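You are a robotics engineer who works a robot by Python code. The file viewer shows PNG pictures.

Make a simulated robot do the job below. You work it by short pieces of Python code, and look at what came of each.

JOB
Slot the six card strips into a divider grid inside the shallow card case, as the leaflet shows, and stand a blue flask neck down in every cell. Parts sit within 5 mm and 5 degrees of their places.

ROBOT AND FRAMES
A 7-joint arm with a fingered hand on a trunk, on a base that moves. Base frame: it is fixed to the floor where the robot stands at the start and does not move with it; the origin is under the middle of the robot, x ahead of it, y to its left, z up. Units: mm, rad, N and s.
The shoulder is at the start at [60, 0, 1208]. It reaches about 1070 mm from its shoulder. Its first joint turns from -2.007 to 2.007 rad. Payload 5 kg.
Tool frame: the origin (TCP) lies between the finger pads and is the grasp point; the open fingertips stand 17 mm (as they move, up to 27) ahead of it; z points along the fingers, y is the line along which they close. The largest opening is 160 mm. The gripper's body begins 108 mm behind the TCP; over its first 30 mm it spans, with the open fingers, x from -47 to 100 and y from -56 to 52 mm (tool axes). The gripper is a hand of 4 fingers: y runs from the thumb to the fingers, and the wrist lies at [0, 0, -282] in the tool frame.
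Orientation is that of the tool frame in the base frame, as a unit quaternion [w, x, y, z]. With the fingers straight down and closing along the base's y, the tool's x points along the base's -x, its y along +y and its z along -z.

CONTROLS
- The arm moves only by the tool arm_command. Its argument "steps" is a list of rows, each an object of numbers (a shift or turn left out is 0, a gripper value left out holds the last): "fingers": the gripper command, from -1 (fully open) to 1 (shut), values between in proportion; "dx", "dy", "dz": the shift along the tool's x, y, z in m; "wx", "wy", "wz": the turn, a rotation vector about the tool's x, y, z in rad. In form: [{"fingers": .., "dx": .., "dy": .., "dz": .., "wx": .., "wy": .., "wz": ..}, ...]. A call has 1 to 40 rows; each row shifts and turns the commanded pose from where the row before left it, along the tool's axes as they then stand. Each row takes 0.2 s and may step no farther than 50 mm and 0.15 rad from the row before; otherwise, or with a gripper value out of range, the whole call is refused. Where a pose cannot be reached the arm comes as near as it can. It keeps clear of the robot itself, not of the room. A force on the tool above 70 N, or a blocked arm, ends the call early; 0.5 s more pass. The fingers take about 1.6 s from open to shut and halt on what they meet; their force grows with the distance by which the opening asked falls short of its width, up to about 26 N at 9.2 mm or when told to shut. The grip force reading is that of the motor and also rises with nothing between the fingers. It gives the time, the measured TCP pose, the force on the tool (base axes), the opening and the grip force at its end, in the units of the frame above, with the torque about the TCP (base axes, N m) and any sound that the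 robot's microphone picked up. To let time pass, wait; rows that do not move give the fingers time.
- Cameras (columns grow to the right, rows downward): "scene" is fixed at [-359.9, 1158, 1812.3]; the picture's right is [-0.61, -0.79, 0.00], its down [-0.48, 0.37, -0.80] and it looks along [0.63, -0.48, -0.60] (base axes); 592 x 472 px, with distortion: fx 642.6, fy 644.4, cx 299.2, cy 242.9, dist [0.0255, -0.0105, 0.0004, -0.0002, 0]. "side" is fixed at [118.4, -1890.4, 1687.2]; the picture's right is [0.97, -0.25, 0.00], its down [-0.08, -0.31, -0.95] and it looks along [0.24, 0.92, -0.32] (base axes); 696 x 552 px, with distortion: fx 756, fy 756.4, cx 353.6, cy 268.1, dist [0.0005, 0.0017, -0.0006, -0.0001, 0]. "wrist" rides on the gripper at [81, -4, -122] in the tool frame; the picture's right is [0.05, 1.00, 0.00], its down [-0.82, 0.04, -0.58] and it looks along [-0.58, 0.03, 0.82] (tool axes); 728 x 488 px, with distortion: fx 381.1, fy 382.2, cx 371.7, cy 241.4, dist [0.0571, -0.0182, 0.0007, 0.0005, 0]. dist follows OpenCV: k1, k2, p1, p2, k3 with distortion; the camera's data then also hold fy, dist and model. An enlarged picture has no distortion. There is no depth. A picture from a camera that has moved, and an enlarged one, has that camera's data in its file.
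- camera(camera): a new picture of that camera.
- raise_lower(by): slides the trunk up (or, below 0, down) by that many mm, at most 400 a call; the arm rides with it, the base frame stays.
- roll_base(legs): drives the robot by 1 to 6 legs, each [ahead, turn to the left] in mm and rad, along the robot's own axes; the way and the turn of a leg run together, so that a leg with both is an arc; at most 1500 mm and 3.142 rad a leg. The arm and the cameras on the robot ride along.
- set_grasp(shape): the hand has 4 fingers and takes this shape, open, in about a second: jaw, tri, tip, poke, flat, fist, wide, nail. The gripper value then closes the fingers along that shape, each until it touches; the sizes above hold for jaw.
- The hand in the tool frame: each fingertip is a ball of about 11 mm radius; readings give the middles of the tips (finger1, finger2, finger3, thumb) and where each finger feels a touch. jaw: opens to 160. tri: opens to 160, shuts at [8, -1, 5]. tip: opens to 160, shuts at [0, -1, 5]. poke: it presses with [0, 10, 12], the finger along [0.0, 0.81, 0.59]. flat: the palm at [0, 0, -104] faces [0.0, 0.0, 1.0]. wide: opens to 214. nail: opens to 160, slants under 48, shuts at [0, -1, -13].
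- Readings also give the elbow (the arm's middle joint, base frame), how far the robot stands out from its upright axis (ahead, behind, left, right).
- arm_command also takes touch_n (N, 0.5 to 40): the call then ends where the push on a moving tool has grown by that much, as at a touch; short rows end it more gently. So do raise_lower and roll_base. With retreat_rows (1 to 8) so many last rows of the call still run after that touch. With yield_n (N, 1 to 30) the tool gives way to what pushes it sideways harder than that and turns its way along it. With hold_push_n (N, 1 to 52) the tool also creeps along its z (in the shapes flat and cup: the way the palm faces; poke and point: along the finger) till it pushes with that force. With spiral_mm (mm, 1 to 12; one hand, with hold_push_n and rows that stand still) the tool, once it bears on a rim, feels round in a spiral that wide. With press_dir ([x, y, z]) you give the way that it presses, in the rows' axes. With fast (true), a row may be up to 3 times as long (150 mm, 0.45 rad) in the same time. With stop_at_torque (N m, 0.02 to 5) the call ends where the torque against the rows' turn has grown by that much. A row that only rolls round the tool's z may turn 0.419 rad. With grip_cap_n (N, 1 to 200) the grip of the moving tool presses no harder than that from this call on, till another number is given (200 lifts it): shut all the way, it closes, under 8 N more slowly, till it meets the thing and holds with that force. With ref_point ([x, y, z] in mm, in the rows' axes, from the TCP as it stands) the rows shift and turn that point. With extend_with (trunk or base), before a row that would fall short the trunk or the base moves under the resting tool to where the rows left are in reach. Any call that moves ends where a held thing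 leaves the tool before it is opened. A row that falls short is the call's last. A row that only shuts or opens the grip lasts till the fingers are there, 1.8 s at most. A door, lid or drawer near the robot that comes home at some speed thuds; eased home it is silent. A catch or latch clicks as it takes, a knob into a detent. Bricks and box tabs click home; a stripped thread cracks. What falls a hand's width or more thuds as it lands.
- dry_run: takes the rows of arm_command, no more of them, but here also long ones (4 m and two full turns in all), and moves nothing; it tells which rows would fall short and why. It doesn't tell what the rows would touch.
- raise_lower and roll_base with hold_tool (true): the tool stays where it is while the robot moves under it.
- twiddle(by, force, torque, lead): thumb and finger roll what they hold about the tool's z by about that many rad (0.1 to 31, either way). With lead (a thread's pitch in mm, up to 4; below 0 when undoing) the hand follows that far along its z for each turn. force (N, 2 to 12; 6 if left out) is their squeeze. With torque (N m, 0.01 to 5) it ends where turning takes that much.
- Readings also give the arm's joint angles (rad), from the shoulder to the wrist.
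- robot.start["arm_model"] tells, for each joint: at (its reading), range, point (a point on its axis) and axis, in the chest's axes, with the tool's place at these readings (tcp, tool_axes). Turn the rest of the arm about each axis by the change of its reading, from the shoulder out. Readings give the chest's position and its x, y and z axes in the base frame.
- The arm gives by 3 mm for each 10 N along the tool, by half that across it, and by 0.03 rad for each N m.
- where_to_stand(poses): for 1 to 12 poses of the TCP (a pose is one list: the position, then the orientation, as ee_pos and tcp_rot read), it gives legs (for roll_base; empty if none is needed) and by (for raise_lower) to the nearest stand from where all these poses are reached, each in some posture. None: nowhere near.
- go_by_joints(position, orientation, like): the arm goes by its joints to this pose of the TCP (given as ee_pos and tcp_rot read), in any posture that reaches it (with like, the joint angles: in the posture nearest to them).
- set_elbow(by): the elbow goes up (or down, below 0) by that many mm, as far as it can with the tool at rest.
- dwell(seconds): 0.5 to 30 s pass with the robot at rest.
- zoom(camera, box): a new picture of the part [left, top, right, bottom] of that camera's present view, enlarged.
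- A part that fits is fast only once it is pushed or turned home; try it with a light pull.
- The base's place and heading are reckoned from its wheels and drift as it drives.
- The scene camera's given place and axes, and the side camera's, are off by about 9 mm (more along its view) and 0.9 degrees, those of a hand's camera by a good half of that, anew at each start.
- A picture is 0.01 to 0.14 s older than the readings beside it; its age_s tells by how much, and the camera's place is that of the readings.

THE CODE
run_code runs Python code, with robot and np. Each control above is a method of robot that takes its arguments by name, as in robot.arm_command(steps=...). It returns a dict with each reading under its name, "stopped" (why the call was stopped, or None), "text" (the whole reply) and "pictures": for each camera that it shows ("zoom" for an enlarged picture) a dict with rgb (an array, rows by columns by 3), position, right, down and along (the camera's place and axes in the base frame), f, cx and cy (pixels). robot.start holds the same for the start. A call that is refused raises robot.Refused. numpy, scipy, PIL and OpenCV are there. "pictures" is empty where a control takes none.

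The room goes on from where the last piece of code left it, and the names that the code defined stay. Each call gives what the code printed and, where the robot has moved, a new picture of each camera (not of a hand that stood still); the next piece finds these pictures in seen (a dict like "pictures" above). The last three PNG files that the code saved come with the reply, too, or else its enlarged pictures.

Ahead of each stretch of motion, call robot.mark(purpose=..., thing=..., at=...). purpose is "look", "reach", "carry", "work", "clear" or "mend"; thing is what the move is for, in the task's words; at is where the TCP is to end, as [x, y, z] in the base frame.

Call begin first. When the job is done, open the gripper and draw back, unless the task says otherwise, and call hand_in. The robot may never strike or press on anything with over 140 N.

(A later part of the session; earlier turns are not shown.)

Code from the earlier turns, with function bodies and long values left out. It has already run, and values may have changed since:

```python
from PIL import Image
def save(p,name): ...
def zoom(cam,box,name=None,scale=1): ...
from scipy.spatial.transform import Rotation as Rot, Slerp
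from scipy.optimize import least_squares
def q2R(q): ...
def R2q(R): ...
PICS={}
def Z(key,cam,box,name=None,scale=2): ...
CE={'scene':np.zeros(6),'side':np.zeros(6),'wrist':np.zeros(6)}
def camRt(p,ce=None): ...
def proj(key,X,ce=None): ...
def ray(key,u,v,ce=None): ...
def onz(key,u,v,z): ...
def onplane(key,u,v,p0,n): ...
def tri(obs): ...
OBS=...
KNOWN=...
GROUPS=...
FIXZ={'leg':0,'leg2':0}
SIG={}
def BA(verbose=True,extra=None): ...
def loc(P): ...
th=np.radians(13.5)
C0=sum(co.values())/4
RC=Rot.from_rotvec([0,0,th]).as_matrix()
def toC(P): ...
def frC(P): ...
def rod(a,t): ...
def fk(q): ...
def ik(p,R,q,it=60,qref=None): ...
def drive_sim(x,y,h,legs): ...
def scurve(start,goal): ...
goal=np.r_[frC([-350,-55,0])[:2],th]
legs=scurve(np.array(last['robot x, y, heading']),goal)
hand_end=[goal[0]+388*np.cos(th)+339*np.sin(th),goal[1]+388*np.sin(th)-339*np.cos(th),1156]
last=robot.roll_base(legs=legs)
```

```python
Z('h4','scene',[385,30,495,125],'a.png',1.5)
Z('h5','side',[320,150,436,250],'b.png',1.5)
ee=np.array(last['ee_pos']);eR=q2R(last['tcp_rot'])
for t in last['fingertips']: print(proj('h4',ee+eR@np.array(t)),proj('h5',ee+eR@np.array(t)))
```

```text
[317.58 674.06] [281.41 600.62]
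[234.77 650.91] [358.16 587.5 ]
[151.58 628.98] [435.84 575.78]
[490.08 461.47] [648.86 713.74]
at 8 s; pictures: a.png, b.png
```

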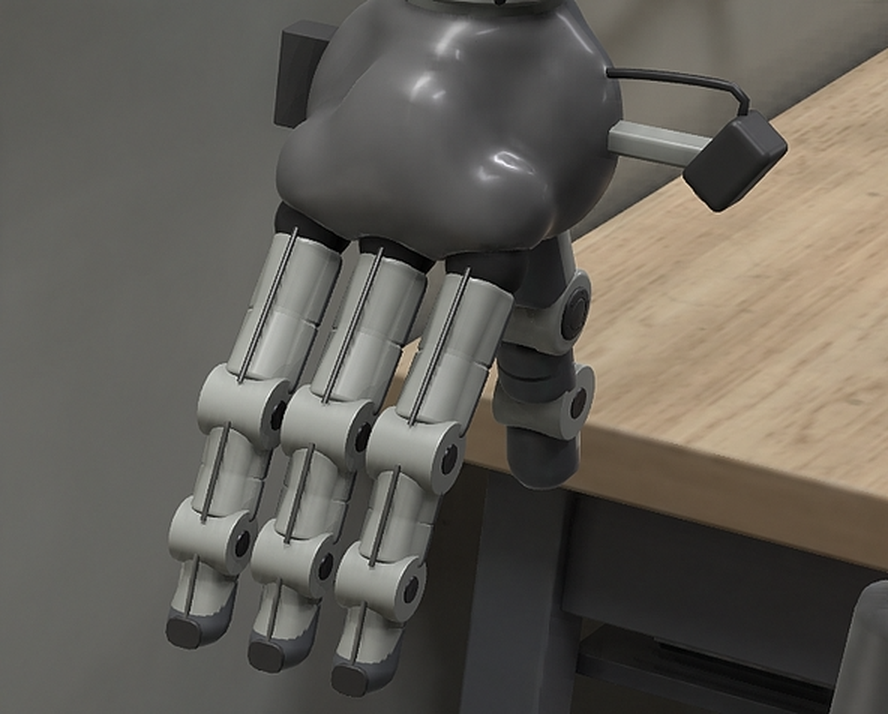

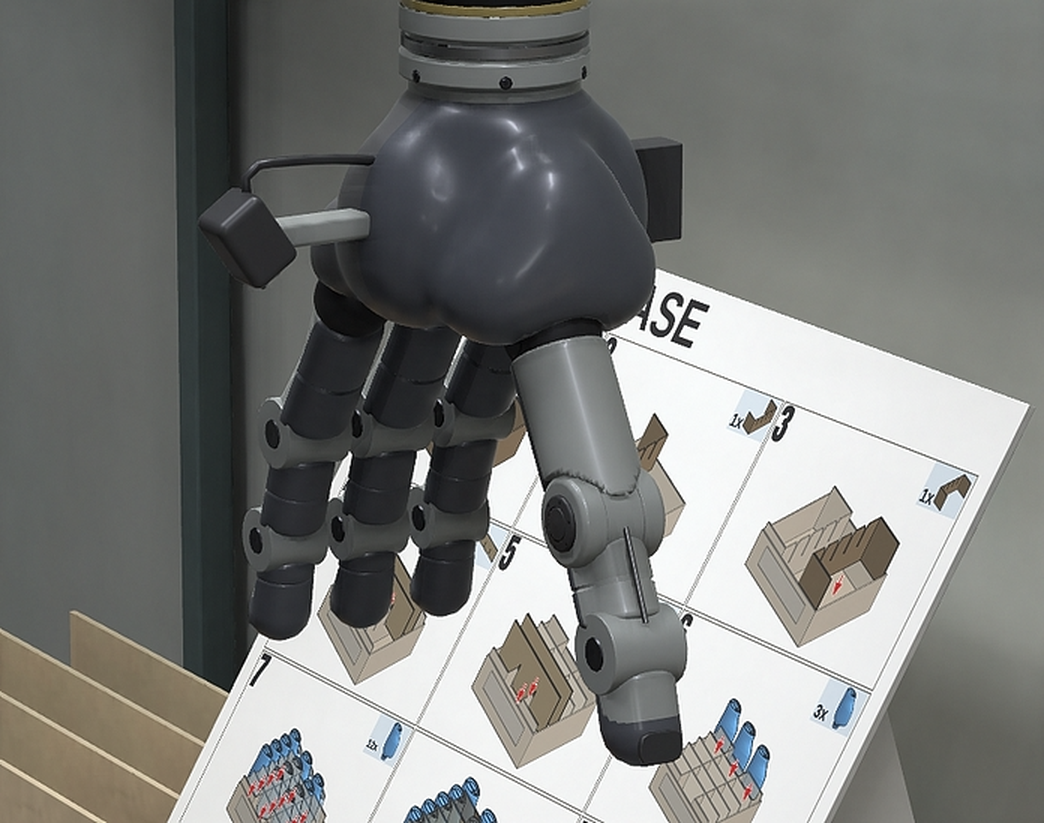

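```python
ODO={0:np.zeros(3),1:np.zeros(3)}   # reported -> true: yaw about OPIV, shift
OPIV={0:np.zeros(3),1:np.array([176,201.5,0.])}
ST=1
def odoRt(st,ce=None):
    o=ODO[st] if (ce is None or ('o',st) not in ce) else ce[('o',st)]
    R=rod([0,0,1],o[2]); return R,OPIV[st]-R@OPIV[st]+np.array([o[0],o[1],0])
def camRt(p,ce=None):
    e=(CE if ce is None else ce)[p['cam']]
    if '_R' not in p:
        R=np.array([p['right'],p['down'],p['along']],float).T
        U,_,Vt=np.linalg.svd(R); p['_R']=U@Vt
    R=p['_R']; a=np.linalg.norm(e[:3])
    Rc,t=R@(rod(e[:3]/a,a) if a>1e-12 else np.eye(3)), np.array(p['position'],float)+R@e[3:]
    if p['cam']=='wrist':
        Ro,to=odoRt(p.get('st',0),ce); Rc,t=Ro@Rc,Ro@t+to
    return Rc,t
def Z(key,cam,box,name=None,scale=1.5):
    r=robot.zoom(camera=cam,box=[float(b) for b in box])
    p=dict(r['pictures']['zoom']); p['cam']=cam; p['scale']=scale; p['st']=ST
    p['ee']=np.array(last['ee_pos'],float); p['eR']=q2R(last['tcp_rot'])
    PICS[key]=p
    if name:
        im=Image.fromarray(p['rgb'])
        if scale!=1: im=im.resize((int(im.width*scale),int(im.height*scale)),Image.LANCZOS)
        im.save(name)
    return p
for k in ['w3','w4','w5']: PICS[k]['st']=1
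KNOWN=[k+(0,) for k in KNOWN]
ft=[ee+eR@np.array(t) for t in last['fingertips']]
for k,pts in [('h4',[(365,663),(282,640),(199,617),(543,454)]),('h5',[(280,609),(361,597),(441,584),(640,727)])]:
    for (u,v),P in zip(pts,ft): KNOWN.append((k,u,v,P,1))
OBS['Fk'].append(('w3',318,98)); OBS['Fc'].append(('w3',646,423)); OBS['Fb'].append(('w3',608,604)); OBS['Fa'].append(('w3',389,649))
OBS['Fa'].append(('w5',124,131))
OBS['Ff'].append(('w4',642,135)); OBS['Fe'].append(('w4',480,406)); OBS['Fd'].append(('w4',527,609))
OBS['cBR']=[('k2',165,134),('w4',698,520)]; GROUPS['ctop'].append('cBR')
OBS['cBL']=[('k1',133,166),('z8',983,469)]; OBS['cFL']=[('k1',1029,618),('z8',442,561)]; OBS['cFR']=[('k2',1043,491),('z8',741,810)]
OBS['uR_c1'].append(('w5',109,583)); OBS['uR_e1'].append(('w5',52,294))
OBS['uR_c2']=[('w5',971,619),('z7',1013,267)]; OBS['uR_e2']=[('w5',1023,340),('f1',550,35)]; GROUPS['utop']+=['uR_c2','uR_e2']
def BA(verbose=True,extra=None,thr=3.5):
    names=list(OBS); gn=list(GROUPS); sts=[s for s in ODO if s>0]; ns=18+3*len(sts)
    X0=np.array([tri(OBS[n]) for n in names])
    x0=np.r_[CE['scene'],CE['side'],CE['wrist'],np.ravel([ODO[s] for s in sts]),X0.ravel()]
    def f(x,rep=False):
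        ce={'scene':x[:6],'side':x[6:12],'wrist':x[12:18]}
        for i,s in enumerate(sts): ce[('o',s)]=x[18+3*i:21+3*i]
        X=dict(zip(names,x[ns:].reshape(-1,3)))
        cache={}
        def pj(k,P):
            p=PICS[k]
            if k not in cache: cache[k]=camRt(p,ce)
            R,t=cache[k]; c=(P-t)@R; s=p['scale']
            return np.array([(p['f']*c[0]/c[2]+p['cx']+0.5)*s-0.5,(p['f']*c[1]/c[2]+p['cy']+0.5)*s-0.5])
        r=[]
        for c,(sr,st) in {'scene':(0.012,8),'side':(0.012,8),'wrist':(0.007,4)}.items():
            r+=list(ce[c][:3]/sr)+list(ce[c][3:]/st)
        for n in names:
            for k,u,v in OBS[n]:
                e=pj(k,X[n])-[u,v]; r+=list(e/SIG.get(k,2.0))
                if rep and np.abs(e).max()>thr: print('  res',n,k,e)
        for k,u,v,P,st in KNOWN:
            Ro,to=odoRt(st,ce)
            e=pj(k,Ro@P+to)-[u,v]; r+=list(e/3.0)
            if rep and np.abs(e).max()>thr: print('  known',k,e)
        for g in gn:
            zs=np.array([X[n][2] for n in GROUPS[g] if n in X]); r+=list((zs-zs.mean())/0.3)
        for n,z in FIXZ.items(): r.append((X[n][2]-z)/1.0)
        if extra: r+=list(extra(ce,X))
        return np.array(r)
    s=least_squares(f,x0,x_scale=np.r_[np.tile([.01,.01,.01,5,5,5],3),np.tile([5,5,.01],len(sts)),np.ones(len(x0)-ns)*5],loss='soft_l1',f_scale=2)
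    x=s.x; CE['scene'],CE['side'],CE['wrist']=x[:6].copy(),x[6:12].copy(),x[12:18].copy()
    for i,s_ in enumerate(sts): ODO[s_]=x[18+3*i:21+3*i].copy()
    if verbose:
        f(x,True)
        for c in CE: print(c,np.degrees(CE[c][:3]),CE[c][3:])
        for s_ in sts: print('odo',s_,ODO[s_][:2],np.degrees(ODO[s_][2]))
    return dict(zip(names,x[ns:].reshape(-1,3)))
PT=BA()
for n in PT:
    if n[0] in 'cut' or n in('Fa','Fo'): print(n,toC(PT[n]))
```

```text
known h1 [-4.37 -1.34]
scene [1.34 0.23 1.05] [-9.98 -1.25 -4.21]
side [-0.19 -0.41  0.28] [-2.4  -5.   -1.22]
wrist [-0.4   0.17 -0.32] [2.7  0.46 2.18]
odo 1 [ 1.16 -3.2 ] -1.30570304986112
Fa [ 198.27 -511.13  940.34]
Fo [-106.23  483.75  940.47]
cBL [131.88 169.47 885.2 ]
cFL [-126.46  168.78  885.08]
cFR [-126.81 -163.74  885.04]
tFR [-180.69 -584.35  799.89]
uR_c1 [ 385.73 -550.21  900.2 ]
uR_e1 [ 278.62 -549.98  900.32]
uL_c1 [  5.75 523.21 900.16]
uL_e1 [113.35 513.44 900.13]
uL_c2 [-13.28 275.02 900.18]
cBR [ 132.35 -163.97  885.12]
uR_c2 [ 385.37 -301.2   900.15]
uR_e2 [ 278.36 -301.41  900.15]
at 8 s; pictures: none, as the robot has not moved
```

```python
def recase():
    global C0,RC,th
    P=PT; C0=(P['cBL']+P['cBR']+P['cFL']+P['cFR'])/4; C0[2]=0
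    a=(P['cBL']+P['cBR']-P['cFL']-P['cFR'])[:2]; b=(P['cBL']+P['cFL']-P['cBR']-P['cFR'])[:2]
    th=np.arctan2(a[1]-b[0],a[0]+b[1]); RC=rod([0,0,1],th)
recase(); print(C0,np.degrees(th))
def c2r(p,R=None):
    Ro,to=odoRt(ST); pr=Ro.T@(frC(p)-to)
    return pr if R is None else (pr,Ro.T@RC@R)
def r2c(p,R=None):
    Ro,to=odoRt(ST); pc=toC(Ro@np.asarray(p,float)+to)
    return pc if R is None else (pc,RC.T@Ro@R)
def now(): return r2c(last['ee_pos'],q2R(last['tcp_rot']))
def Rz(deg): return rod([0,0,1],np.radians(deg))
def Ry(deg): return rod([0,1,0],np.radians(deg))
def Rx(deg): return rod([1,0,0],np.radians(deg))
def down(xdeg): return Rz(xdeg)@np.diag([1,-1,-1.])   # tool x heading xdeg, z down
def gval(op): return float(np.clip(1-op/80.,-1,1))
G=-1.0
def plan(wps,v=42.,w=0.13,blend=40.,start=None,g0=None,ease=True,vend=None):
    """wps: list of (p,R,g or None[,blend]) in the case frame -> list of poses"""
    p0,R0=now() if start is None else start
    P=[np.array(p0,float)];Rs=[R0];Gs=[G if g0 is None else g0];Bl=[0]
    for wp in wps:
        P.append(np.array(wp[0],float));Rs.append(Rs[-1] if wp[1] is None else wp[1]);Gs.append(Gs[-1] if (len(wp)<3 or wp[2] is None) else wp[2]);Bl.append(wp[3] if len(wp)>3 else blend)
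    n=len(P)-1
    rv=[Rot.from_matrix(Rs[i].T@Rs[i+1]).as_rotvec() for i in range(n)]
    L=[max(np.linalg.norm(P[i+1]-P[i]),np.linalg.norm(rv[i])*v/w,1e-3) for i in range(n)]
    def at(i,f): return P[i]+(P[i+1]-P[i])*f, Rs[i]@Rot.from_rotvec(rv[i]*f).as_matrix(), Gs[i]+(Gs[i+1]-Gs[i])*f
    def mix(a,b,f): return a[0]+(b[0]-a[0])*f, a[1]@Rot.from_rotvec(Rot.from_matrix(a[1].T@b[1]).as_rotvec()*f).as_matrix(), a[2]+(b[2]-a[2])*f
    cut=[0]+[min(Bl[i],L[i-1]*0.5 if i>1 else L[0]*0.9,L[i]*0.5 if i<n-1 else L[i]*0.9) for i in range(1,n)]+[0]
    D=[]
    for i in range(n):
        f0=cut[i]/L[i];f1=1-cut[i+1]/L[i]
        for f in np.linspace(f0,max(f0,f1),max(2,int(L[i]/4))): D.append(at(i,f))
        if i<n-1 and cut[i+1]>0:
            a=at(i,f1);b=at(i,1);c=at(i+1,cut[i+1]/L[i+1])
            for f in np.linspace(0,1,14)[1:-1]: D.append(mix(mix(a,b,f),mix(b,c,f),f))
    ds=[max(np.linalg.norm(D[j+1][0]-D[j][0]),np.arccos(np.clip((np.trace(D[j][1].T@D[j+1][1])-1)/2,-1,1))*v/w,1e-9) for j in range(len(D)-1)]
    S=np.r_[0,np.cumsum(ds)]; T=S[-1]
    N=max(1,int(np.ceil(T/v)))
    while True:
        k=np.arange(N); wt=np.minimum(1,np.minimum((k+1)/3.,(N-k)/(3. if vend is None else vend))) if ease else np.ones(N)
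        if T/wt.sum()*wt.max()<=v*1.0001: break
        N+=1
    ss=np.cumsum(wt)/wt.sum()*T; out=[]
    for s in ss:
        j=min(max(np.searchsorted(S,s)-1,0),len(D)-2); out.append(mix(D[j],D[j+1],min(1,(s-S[j])/ds[j])))
    return out
def torows(poses,start=None):
    p,R=now() if start is None else start; rows=[]
    for q,Q,g in poses:
        d=R.T@(q-p)/1000; w=Rot.from_matrix(R.T@Q).as_rotvec()
        rows.append(dict(fingers=float(np.clip(g,-1,1)),dx=float(d[0]),dy=float(d[1]),dz=float(d[2]),wx=float(w[0]),wy=float(w[1]),wz=float(w[2]))); p,R=q,Q
    return rows
LOG=[]
def report(tgt=None):
    p,R=now(); s='pos %s op %.1f grip %.1f F %s'%(p.round(1),last['opening'],last['grip_force'],(RC.T@np.array(last['force'])).round(1))
    if tgt is not None: s+=' err %s rot %s'%((p-tgt[0]).round(1),np.degrees(Rot.from_matrix(R@tgt[1].T).as_rotvec()).round(2))
    s+=' q %s'%np.array(last['joint angles'])
    if last['stopped']: s+=' STOPPED: %s'%last['stopped']
    ex=[k+': '+str(last[k]) for k in last if k not in robot.start and k not in('pictures',)]
    print(s,*ex)
def run(poses,quiet=False,start=None,**kw):
    global last,G
    rows=torows(poses,start)
    assert len(rows)<=40,len(rows)
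    last=robot.arm_command(steps=rows,**kw); G=rows[-1]['fingers']; LOG.append({k:v for k,v in last.items() if k!='pictures'})
    if not quiet: report(poses[-1])
    return last
def dry(poses):
    r=robot.dry_run(steps=torows(poses)); print('dry(%d):'%len(poses),r['text']); return r
def mark(purpose,thing,p): robot.mark(purpose=purpose,thing=thing,at=[float(round(x,1)) for x in c2r(p)])
def grip(g,**kw):
    global last,G
    last=robot.arm_command(steps=[dict(fingers=float(g))],**kw); G=g; report(); return last
zt=900.2
A=toC(onz('u1',493,563,zt)); B=toC(onz('u2',862,350,zt)); d=(A-B)/np.linalg.norm(A-B); n=np.array([d[1],-d[0],0])
UL=(A+B)/2+1.5*n; yawUL=np.degrees(np.arctan2(d[1],d[0])); print(UL,yawUL,np.linalg.norm(A-B))
ps=plan([([30,100,1090],down(125),gval(90),150),([UL[0],UL[1],1000],down(yawUL),gval(44),60),([UL[0],UL[1],945],None,None)])
dry(ps)
```

```text
[503.26 332.88   0.  ] 13.528136000166135
[ -5.63 396.77 900.2 ] 85.50620561393028 249.90985367167437
dry(23): every row is in reach
fingertips at the last pose, as now bent (base frame): [[475.0, 772.0, 941.0], [480.0, 742.0, 941.0], [485.0, 713.0, 941.0], [301.0, 710.0, 942.0]]
at 8 s; pictures: scene, wrist, side
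```

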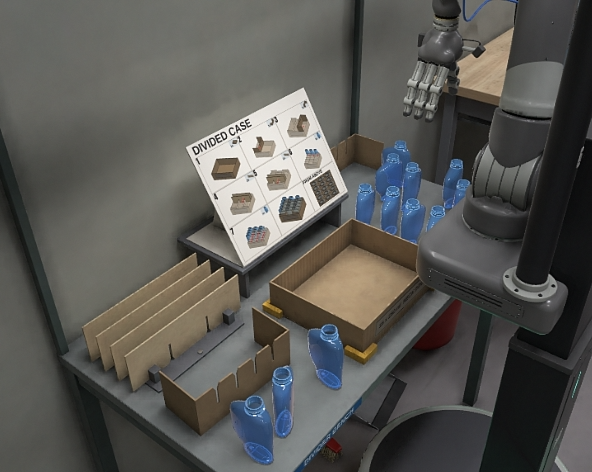

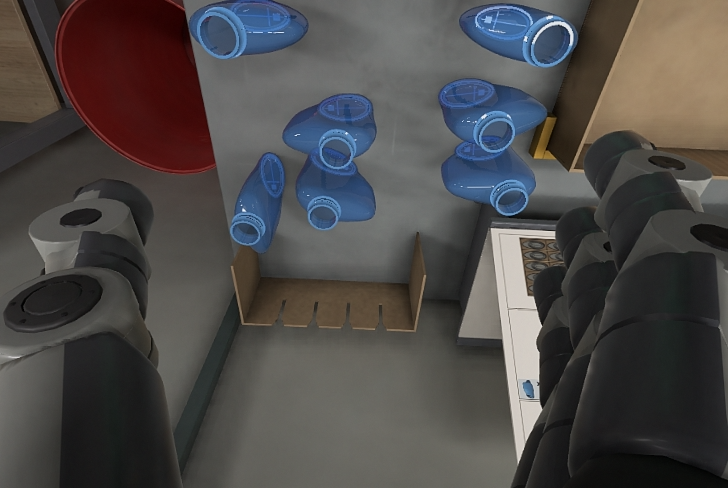

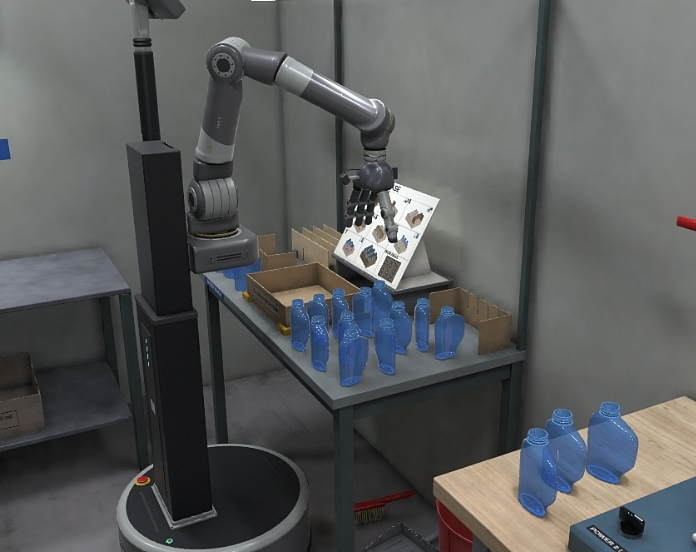

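```python
mark('reach','left U-shaped card strip',[UL[0],UL[1],884])
run(ps); print(last['fingertips'],last['chest position'])
Z('w6','wrist',[0,0,728,488],'a.png',2)
Z('h6','scene',[170,200,330,400],'b.png',2)
```

```text
pos [ -4.  399.  946.3] op 42.1 grip 0.0 F [-0.1  0.5  0. ] err [1.6 2.2 1.3] rot [-0.25 -0.04  0.37] q [-0.39  0.78  0.8   1.83 -1.    1.    1.37] joints allow a turn about the tool's z of: [2.967, -4.538]
[[29.6, 30.7, 5.4], [0.1, 31.1, 6.9], [-30.7, 30.6, 6.1], [0.0, -34.1, 4.2]] [173.9, 198.9, 1207.6]
at 13 s; pictures: scene, wrist, side, a.png, b.png
```

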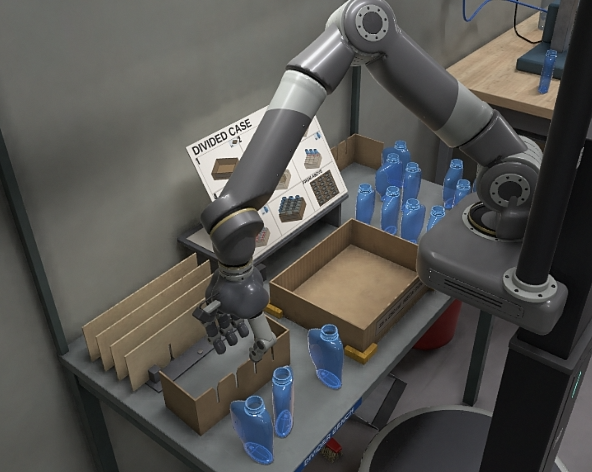

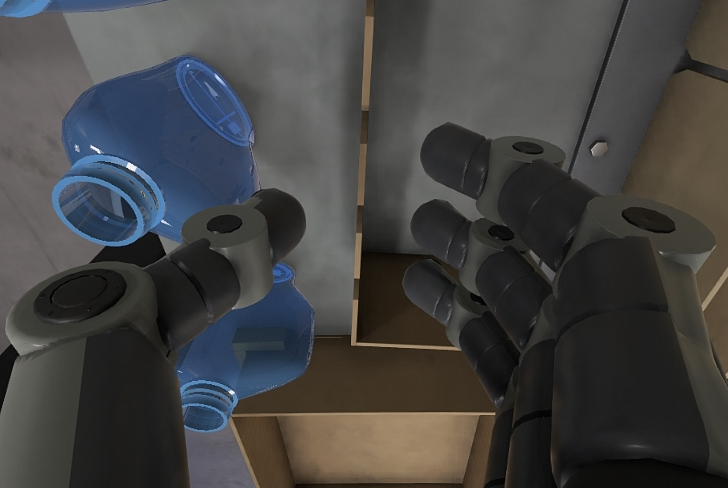

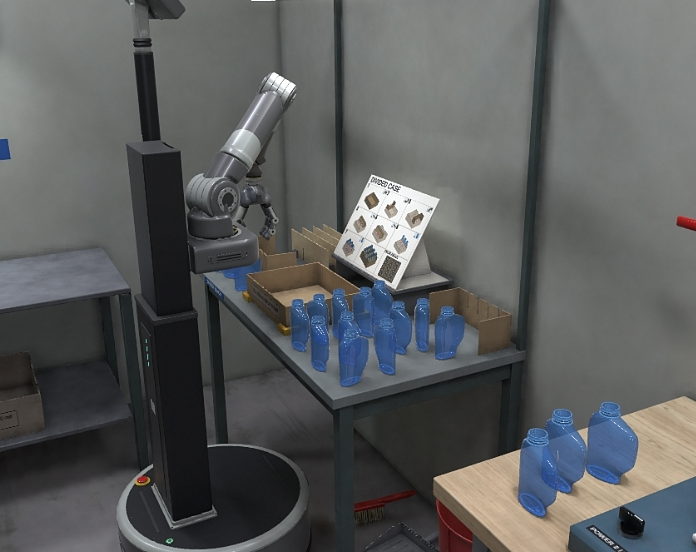

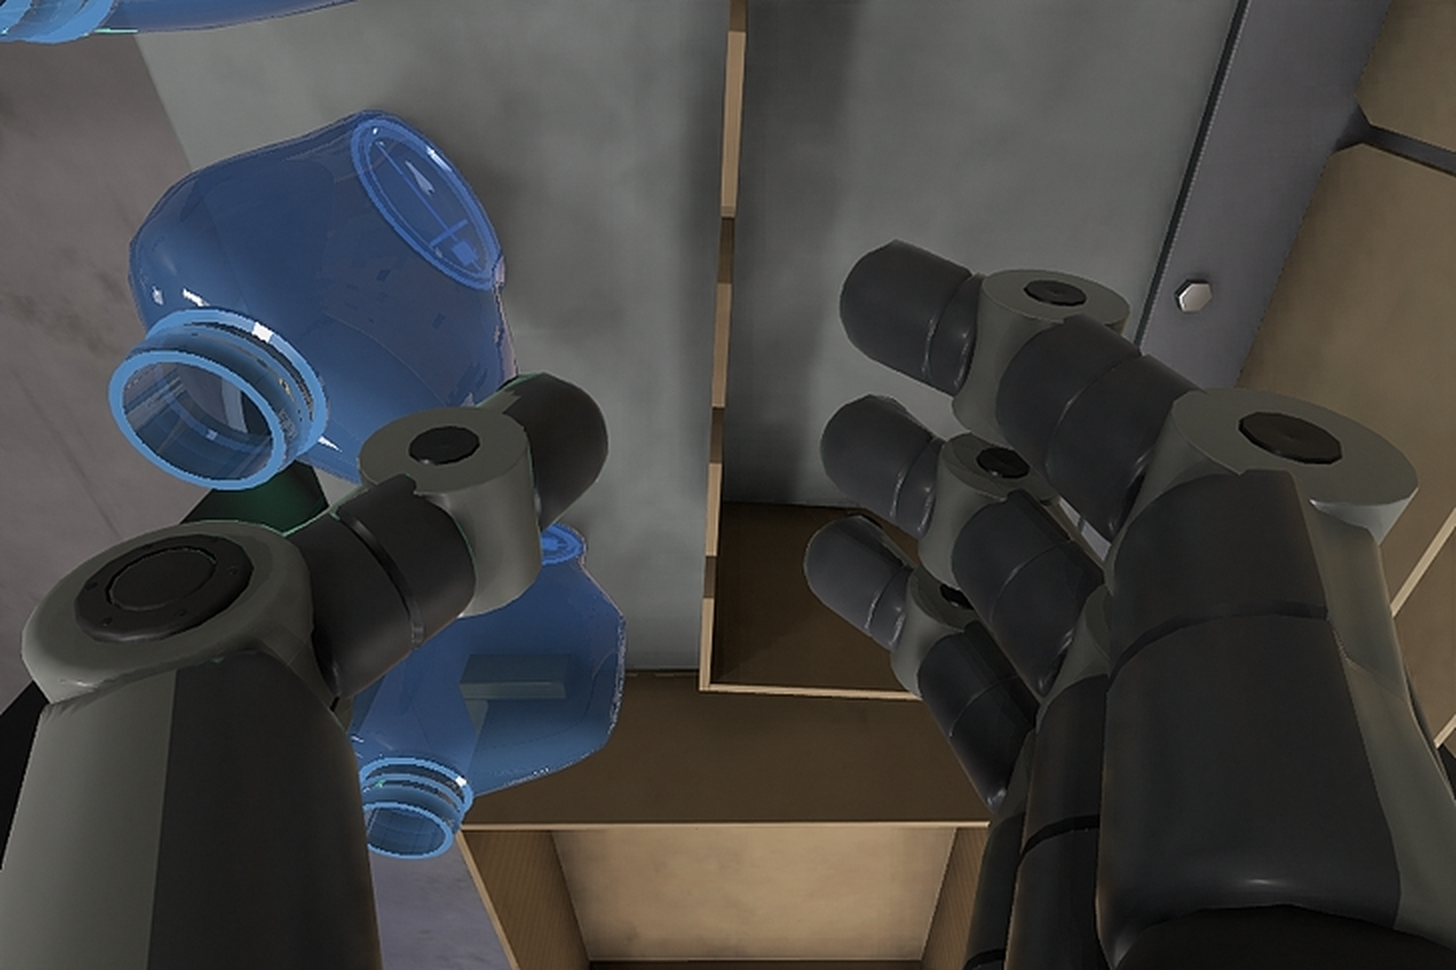

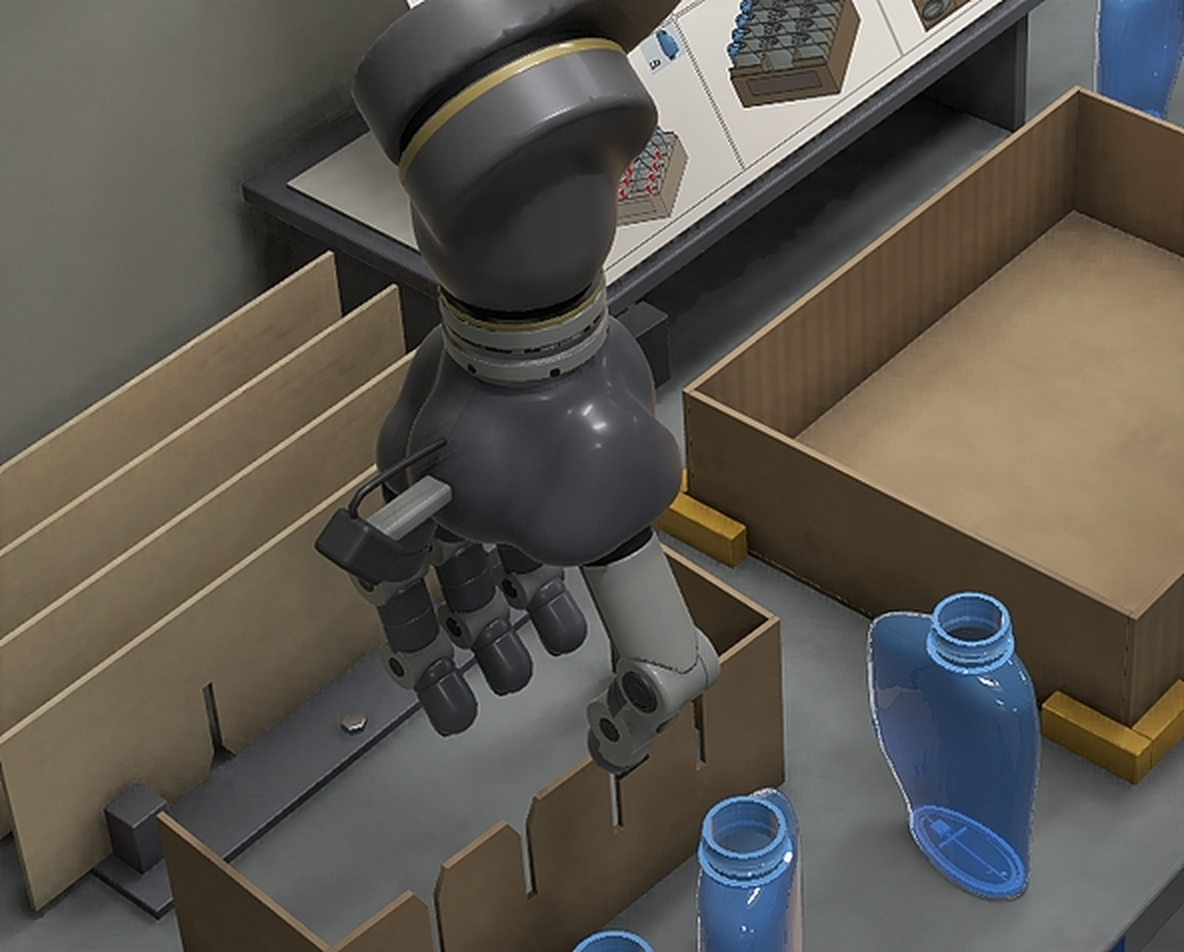

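```python
ee=np.array(last['ee_pos']);eR=q2R(last['tcp_rot'])
ftn=[[30,31,6],[0,31,6],[-30,31,6],[0,-34,4.2]]
for t in ftn:
    P=frC(r2c(ee+eR@np.array(t))); print(proj('w6',P),proj('h6',P))
print(proj('w6',PT['Fn']),proj('w6',PT['Fm']),proj('w6',frC(B)))
OBS['Fn'].append(('w6',198,419)); OBS['Fm'].append(('w6',408,831))
OBS['uL_c2']=[('u2',862,350),('z8',597,422),('w6',699,690)]
OBS['uL_c1']=[('u1',493,563),('z8',448,283)]
OBS['uL_t1']=[('u1',739,379),('w6',729,31)]; OBS['uL_t2']=[('u1',933,234),('w6',717,282)]; OBS['uL_t3']=[('u2',635,518),('w6',705,555)]
GROUPS['utop']+=['uL_t1','uL_t2','uL_t3']
OBS['bolt']=[('u1',542,65),('w6',1195,295)]
PT=BA(); recase()
p,R=now()
for nm,o in {'f1d':[('w6',1056,292),('h6',397,667)],'f2d':[('w6',1002,461),('h6',458,628)],'td':[('w6',444,445),('h6',606,727)],'tm':[('w6',163,585),('h6',635,692)]}.items():
    print(nm,(toC(tri(o))-p)@R)
print('f1m',(toC(onplane('w6',1290,437,frC(p+R@[44,0,0]),RC@R[:,0]))-p)@R)
for n_ in PT:
    if n_[:2] in ('uL',): print(n_,toC(PT[n_]),(toC(PT[n_])-p)@R)
```

```text
[914.07 300.63] [445.18 710.48]
[885.66 445.63] [500.73 670.38]
[863.09 560.8 ] [554.71 631.42]
[550.22 434.19] [613.26 745.22]
[213.18 440.24] [405.41 838.55] [700.83 694.52]
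  res Fn z4 [-1.07  6.29]
  known h1 [-4.97 -1.73]
scene [1.41 0.3  1.08] [-13.5    1.15  -5.95]
side [-0.17 -0.43  0.29] [-1.52 -4.33 -4.2 ]
wrist [-0.4   0.08 -0.33] [3.37 0.56 1.44]
odo 1 [ 1.71 -2.29] -1.3459201795269042
f1d [ 40.15  47.38 -13.02]
f2d [ 7.11 48.78 -9.17]
td [ 13.15 -44.   -20.86]
tm [ 15.67 -65.07 -55.92]
f1m [ 44.    54.39 -58.33]
uL_c1 [  2.53 522.32 900.06] [124.73  -2.45  45.7 ]
uL_e1 [110.43 511.74 900.07] [121.91 105.92  45.8 ]
uL_c2 [-16.94 272.92 900.09] [-125.43   -4.     46.75]
uL_t1 [ -2.28 463.2  900.06] [65.42 -3.01 45.95]
uL_t2 [ -6.22 414.18 900.09] [16.24 -3.44 46.14]
uL_t3 [-12.25 332.54 900.17] [-65.62  -3.6   46.42]
at 13 s; pictures: none, as the robot has not moved
```

```python
print('thumb outer',(toC(onplane('w6',22,645,frC(p+R@[14,0,0]),RC@R[:,0]))-p)@R,'flask',(toC(PT['Fn'])-p)@R)
A=toC(PT['uL_c1']);B=toC(PT['uL_c2']); d=(A-B)/np.linalg.norm(A-B); n=np.array([d[1],-d[0],0])
UL=(A+B)/2+1.5*n; yawUL=np.degrees(np.arctan2(d[1],d[0])); print(UL,yawUL,np.linalg.norm(A-B))
tp=UL+1.2*n
ps=plan([([tp[0],tp[1],915],down(yawUL),gval(20),10),([tp[0],tp[1],888],None,gval(18))],v=20)
run(ps); print(last['fingertips'])
grip(1,grip_cap_n=20); print(last['text'])
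Z('w7','wrist',[200,0,560,400],'a.png',1.5)
```

```text
thumb outer [ 14.   -75.23 -64.86] flask [  -2.06 -101.9     6.  ]
[ -5.71 397.5  900.08] 85.53697471584759 250.16815470239482
pos [ -5.8 395.5 887.7] op 21.5 grip 8.8 F [0.  1.4 0.5] err [-1.3 -1.9 -0.3] rot [ 0.57 -0.02 -0.38] q [-0.43  0.87  0.73  1.84 -1.07  0.88  1.49] joints allow a turn about the tool's z of: [3.142, -4.538]
[[29.4, 20.2, 6.4], [-0.5, 20.5, 6.8], [-30.2, 19.3, 6.1], [-0.1, -21.4, 2.9]]
pos [ -5.8 395.6 887.9] op 1.3 grip 19.6 F [0.2 0.8 0.3] q [-0.43  0.87  0.73  1.84 -1.07  0.88  1.49] mean force: [0.08, 0.03, 0.12] touch: [[30.0, 1.5, 5.8], [-0.6, 1.3, 6.1], [-30.3, 1.2, 6.3], [-0.9, -3.1, 2.6]] joints allow a turn about the tool's z of: [3.142, -4.538]
time: 15.5
ee_pos: [391.7, 725.4, 887.9]
tcp_rot: [-0.004, 0.643, 0.766, 0.003]
force: [0.0, 0.8, 0.3]
mean force: [0.08, 0.03, 0.12]
moment: [-0.01, -0.03, 0.0]
opening: 1.3
grip_force: 19.6
shape: jaw
fingertips: [[30.1, 9.4, 5.7], [0.3, 8.8, 5.7], [-30.3, 9.9, 6.4], [0.1, -11.6, 2.6]]
touch: [[30.0, 1.5, 5.8], [-0.6, 1.3, 6.1], [-30.3, 1.2, 6.3], [-0.9, -3.1, 2.6]]
joint angles: [-0.433, 0.871, 0.735, 1.843, -1.068, 0.883, 1.489]
elbow: [455.2, 436.1, 1434.1]
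joints allow a turn about the tool's z of: [3.142, -4.538]
trunk travel left (down, up): [-817.0, 173.0]
robot x, y, heading: [175.9, 201.5, 0.267]
stands out: [427.0, 302.0, 558.0, 345.0]
chest position: [173.8, 198.9, 1207.8]
chest axes: [[0.9653, 0.2612, 0.0], [-0.2612, 0.9653, -0.0002], [0.0, 0.0002, 1.0]]
at 16 s; pictures: scene, wrist, side, a.png
```

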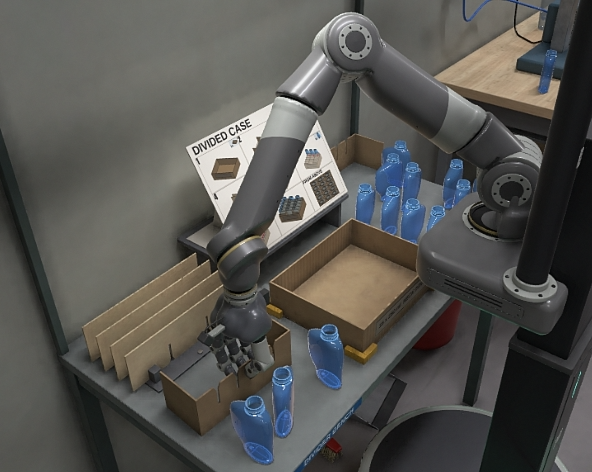

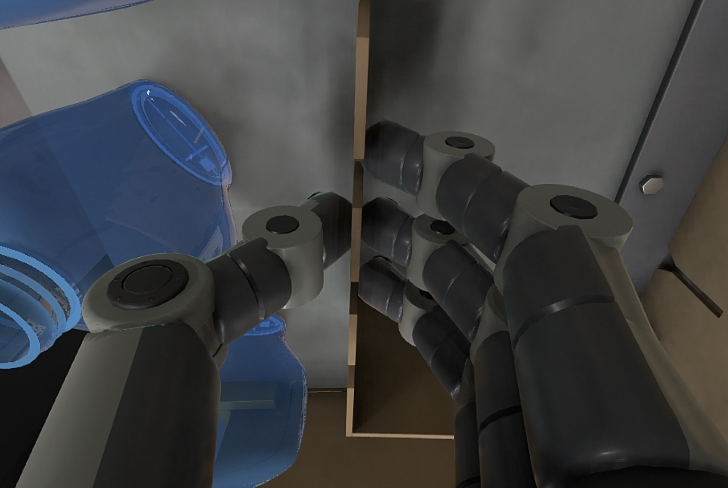

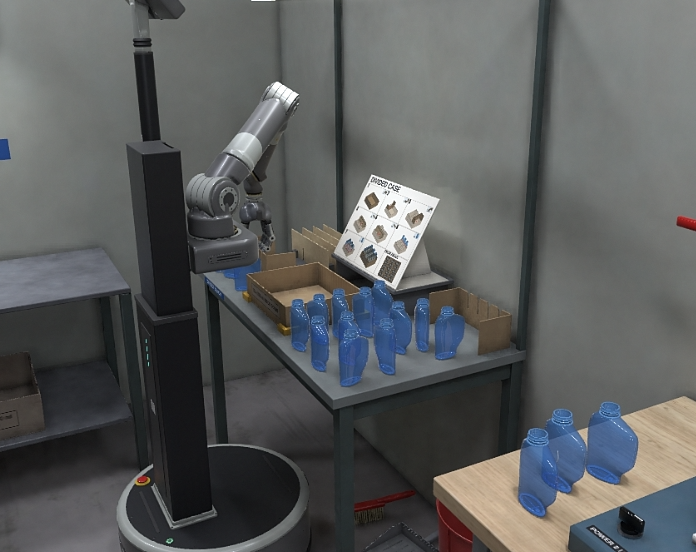

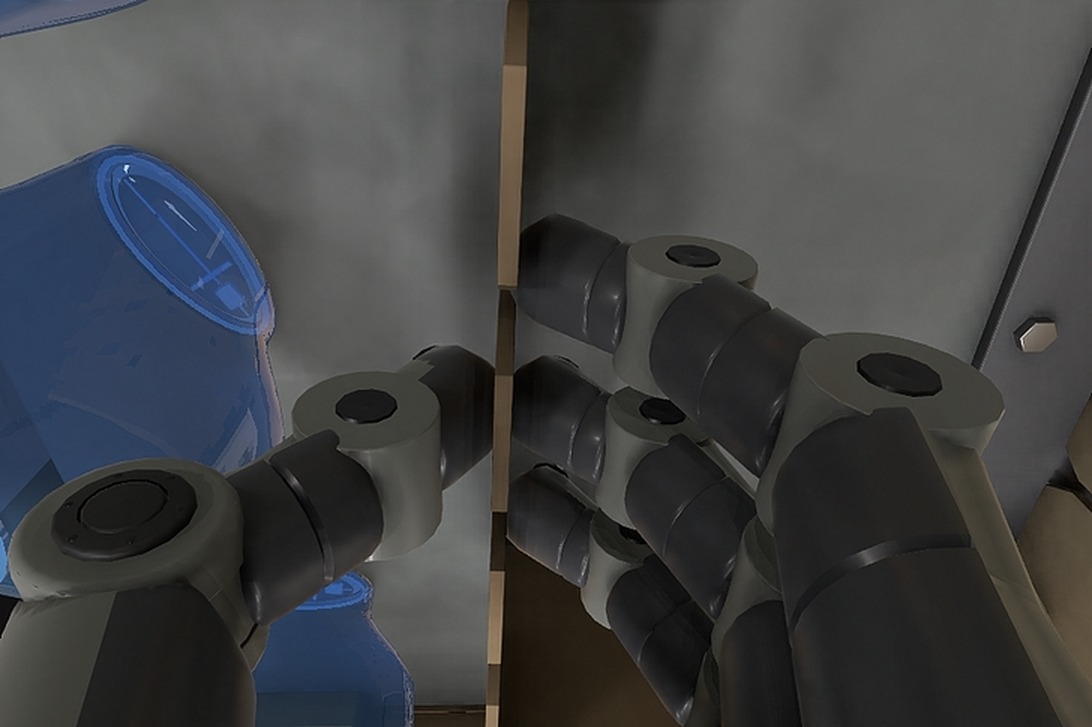

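```python
print(proj('w7',PT['bolt']),proj('w7',PT['uL_t1']),proj('w7',PT['uL_t2']),proj('w7',PT['uL_t3']))
p,R=now()
tgt=[1.5,55.4,985]
ps=plan([([p[0]+3,p[1],1000],None,None,30),([p[0]+8,p[1]-15,1058],down(yawUL+4),None,50),([2,130,1058],down(172),None,70),([tgt[0],tgt[1],1020],down(180),None,25),(tgt,None,None)])
mark('carry','left U-shaped card strip',[0,55,892])
run(ps); print(last['touch'])
Z('a1','scene',[255,235,385,345],'a.png',2)
Z('a2','side',[235,215,351,315],'b.png',2)
Z('a3','wrist',[150,0,650,488],'c.png',2)
```

```text
[1041.89  336.83] [523.77  62.36] [510.55 371.21] [500.3  661.66]
pos [  0.8  57.5 986. ] op 1.5 grip 19.9 F [-0.1 -0.2  0.1] err [-0.7  2.1  1. ] rot [-0.36 -0.07 -0.  ] q [ 0.94  0.59  1.47  2.51 -1.15  0.93 -0.58] touch: [[29.6, 1.1, 4.5], [0.0, 1.1, 4.5], [-28.5, 0.9, 5.0], [-0.1, -1.9, 3.8]] joints allow a turn about the tool's z of: [4.189, -2.443]
[[29.6, 1.1, 4.5], [0.0, 1.1, 4.5], [-28.5, 0.9, 5.0], [-0.1, -1.9, 3.8]]
at 20 s; pictures: scene, wrist, side, a.png, b.png, c.png
```

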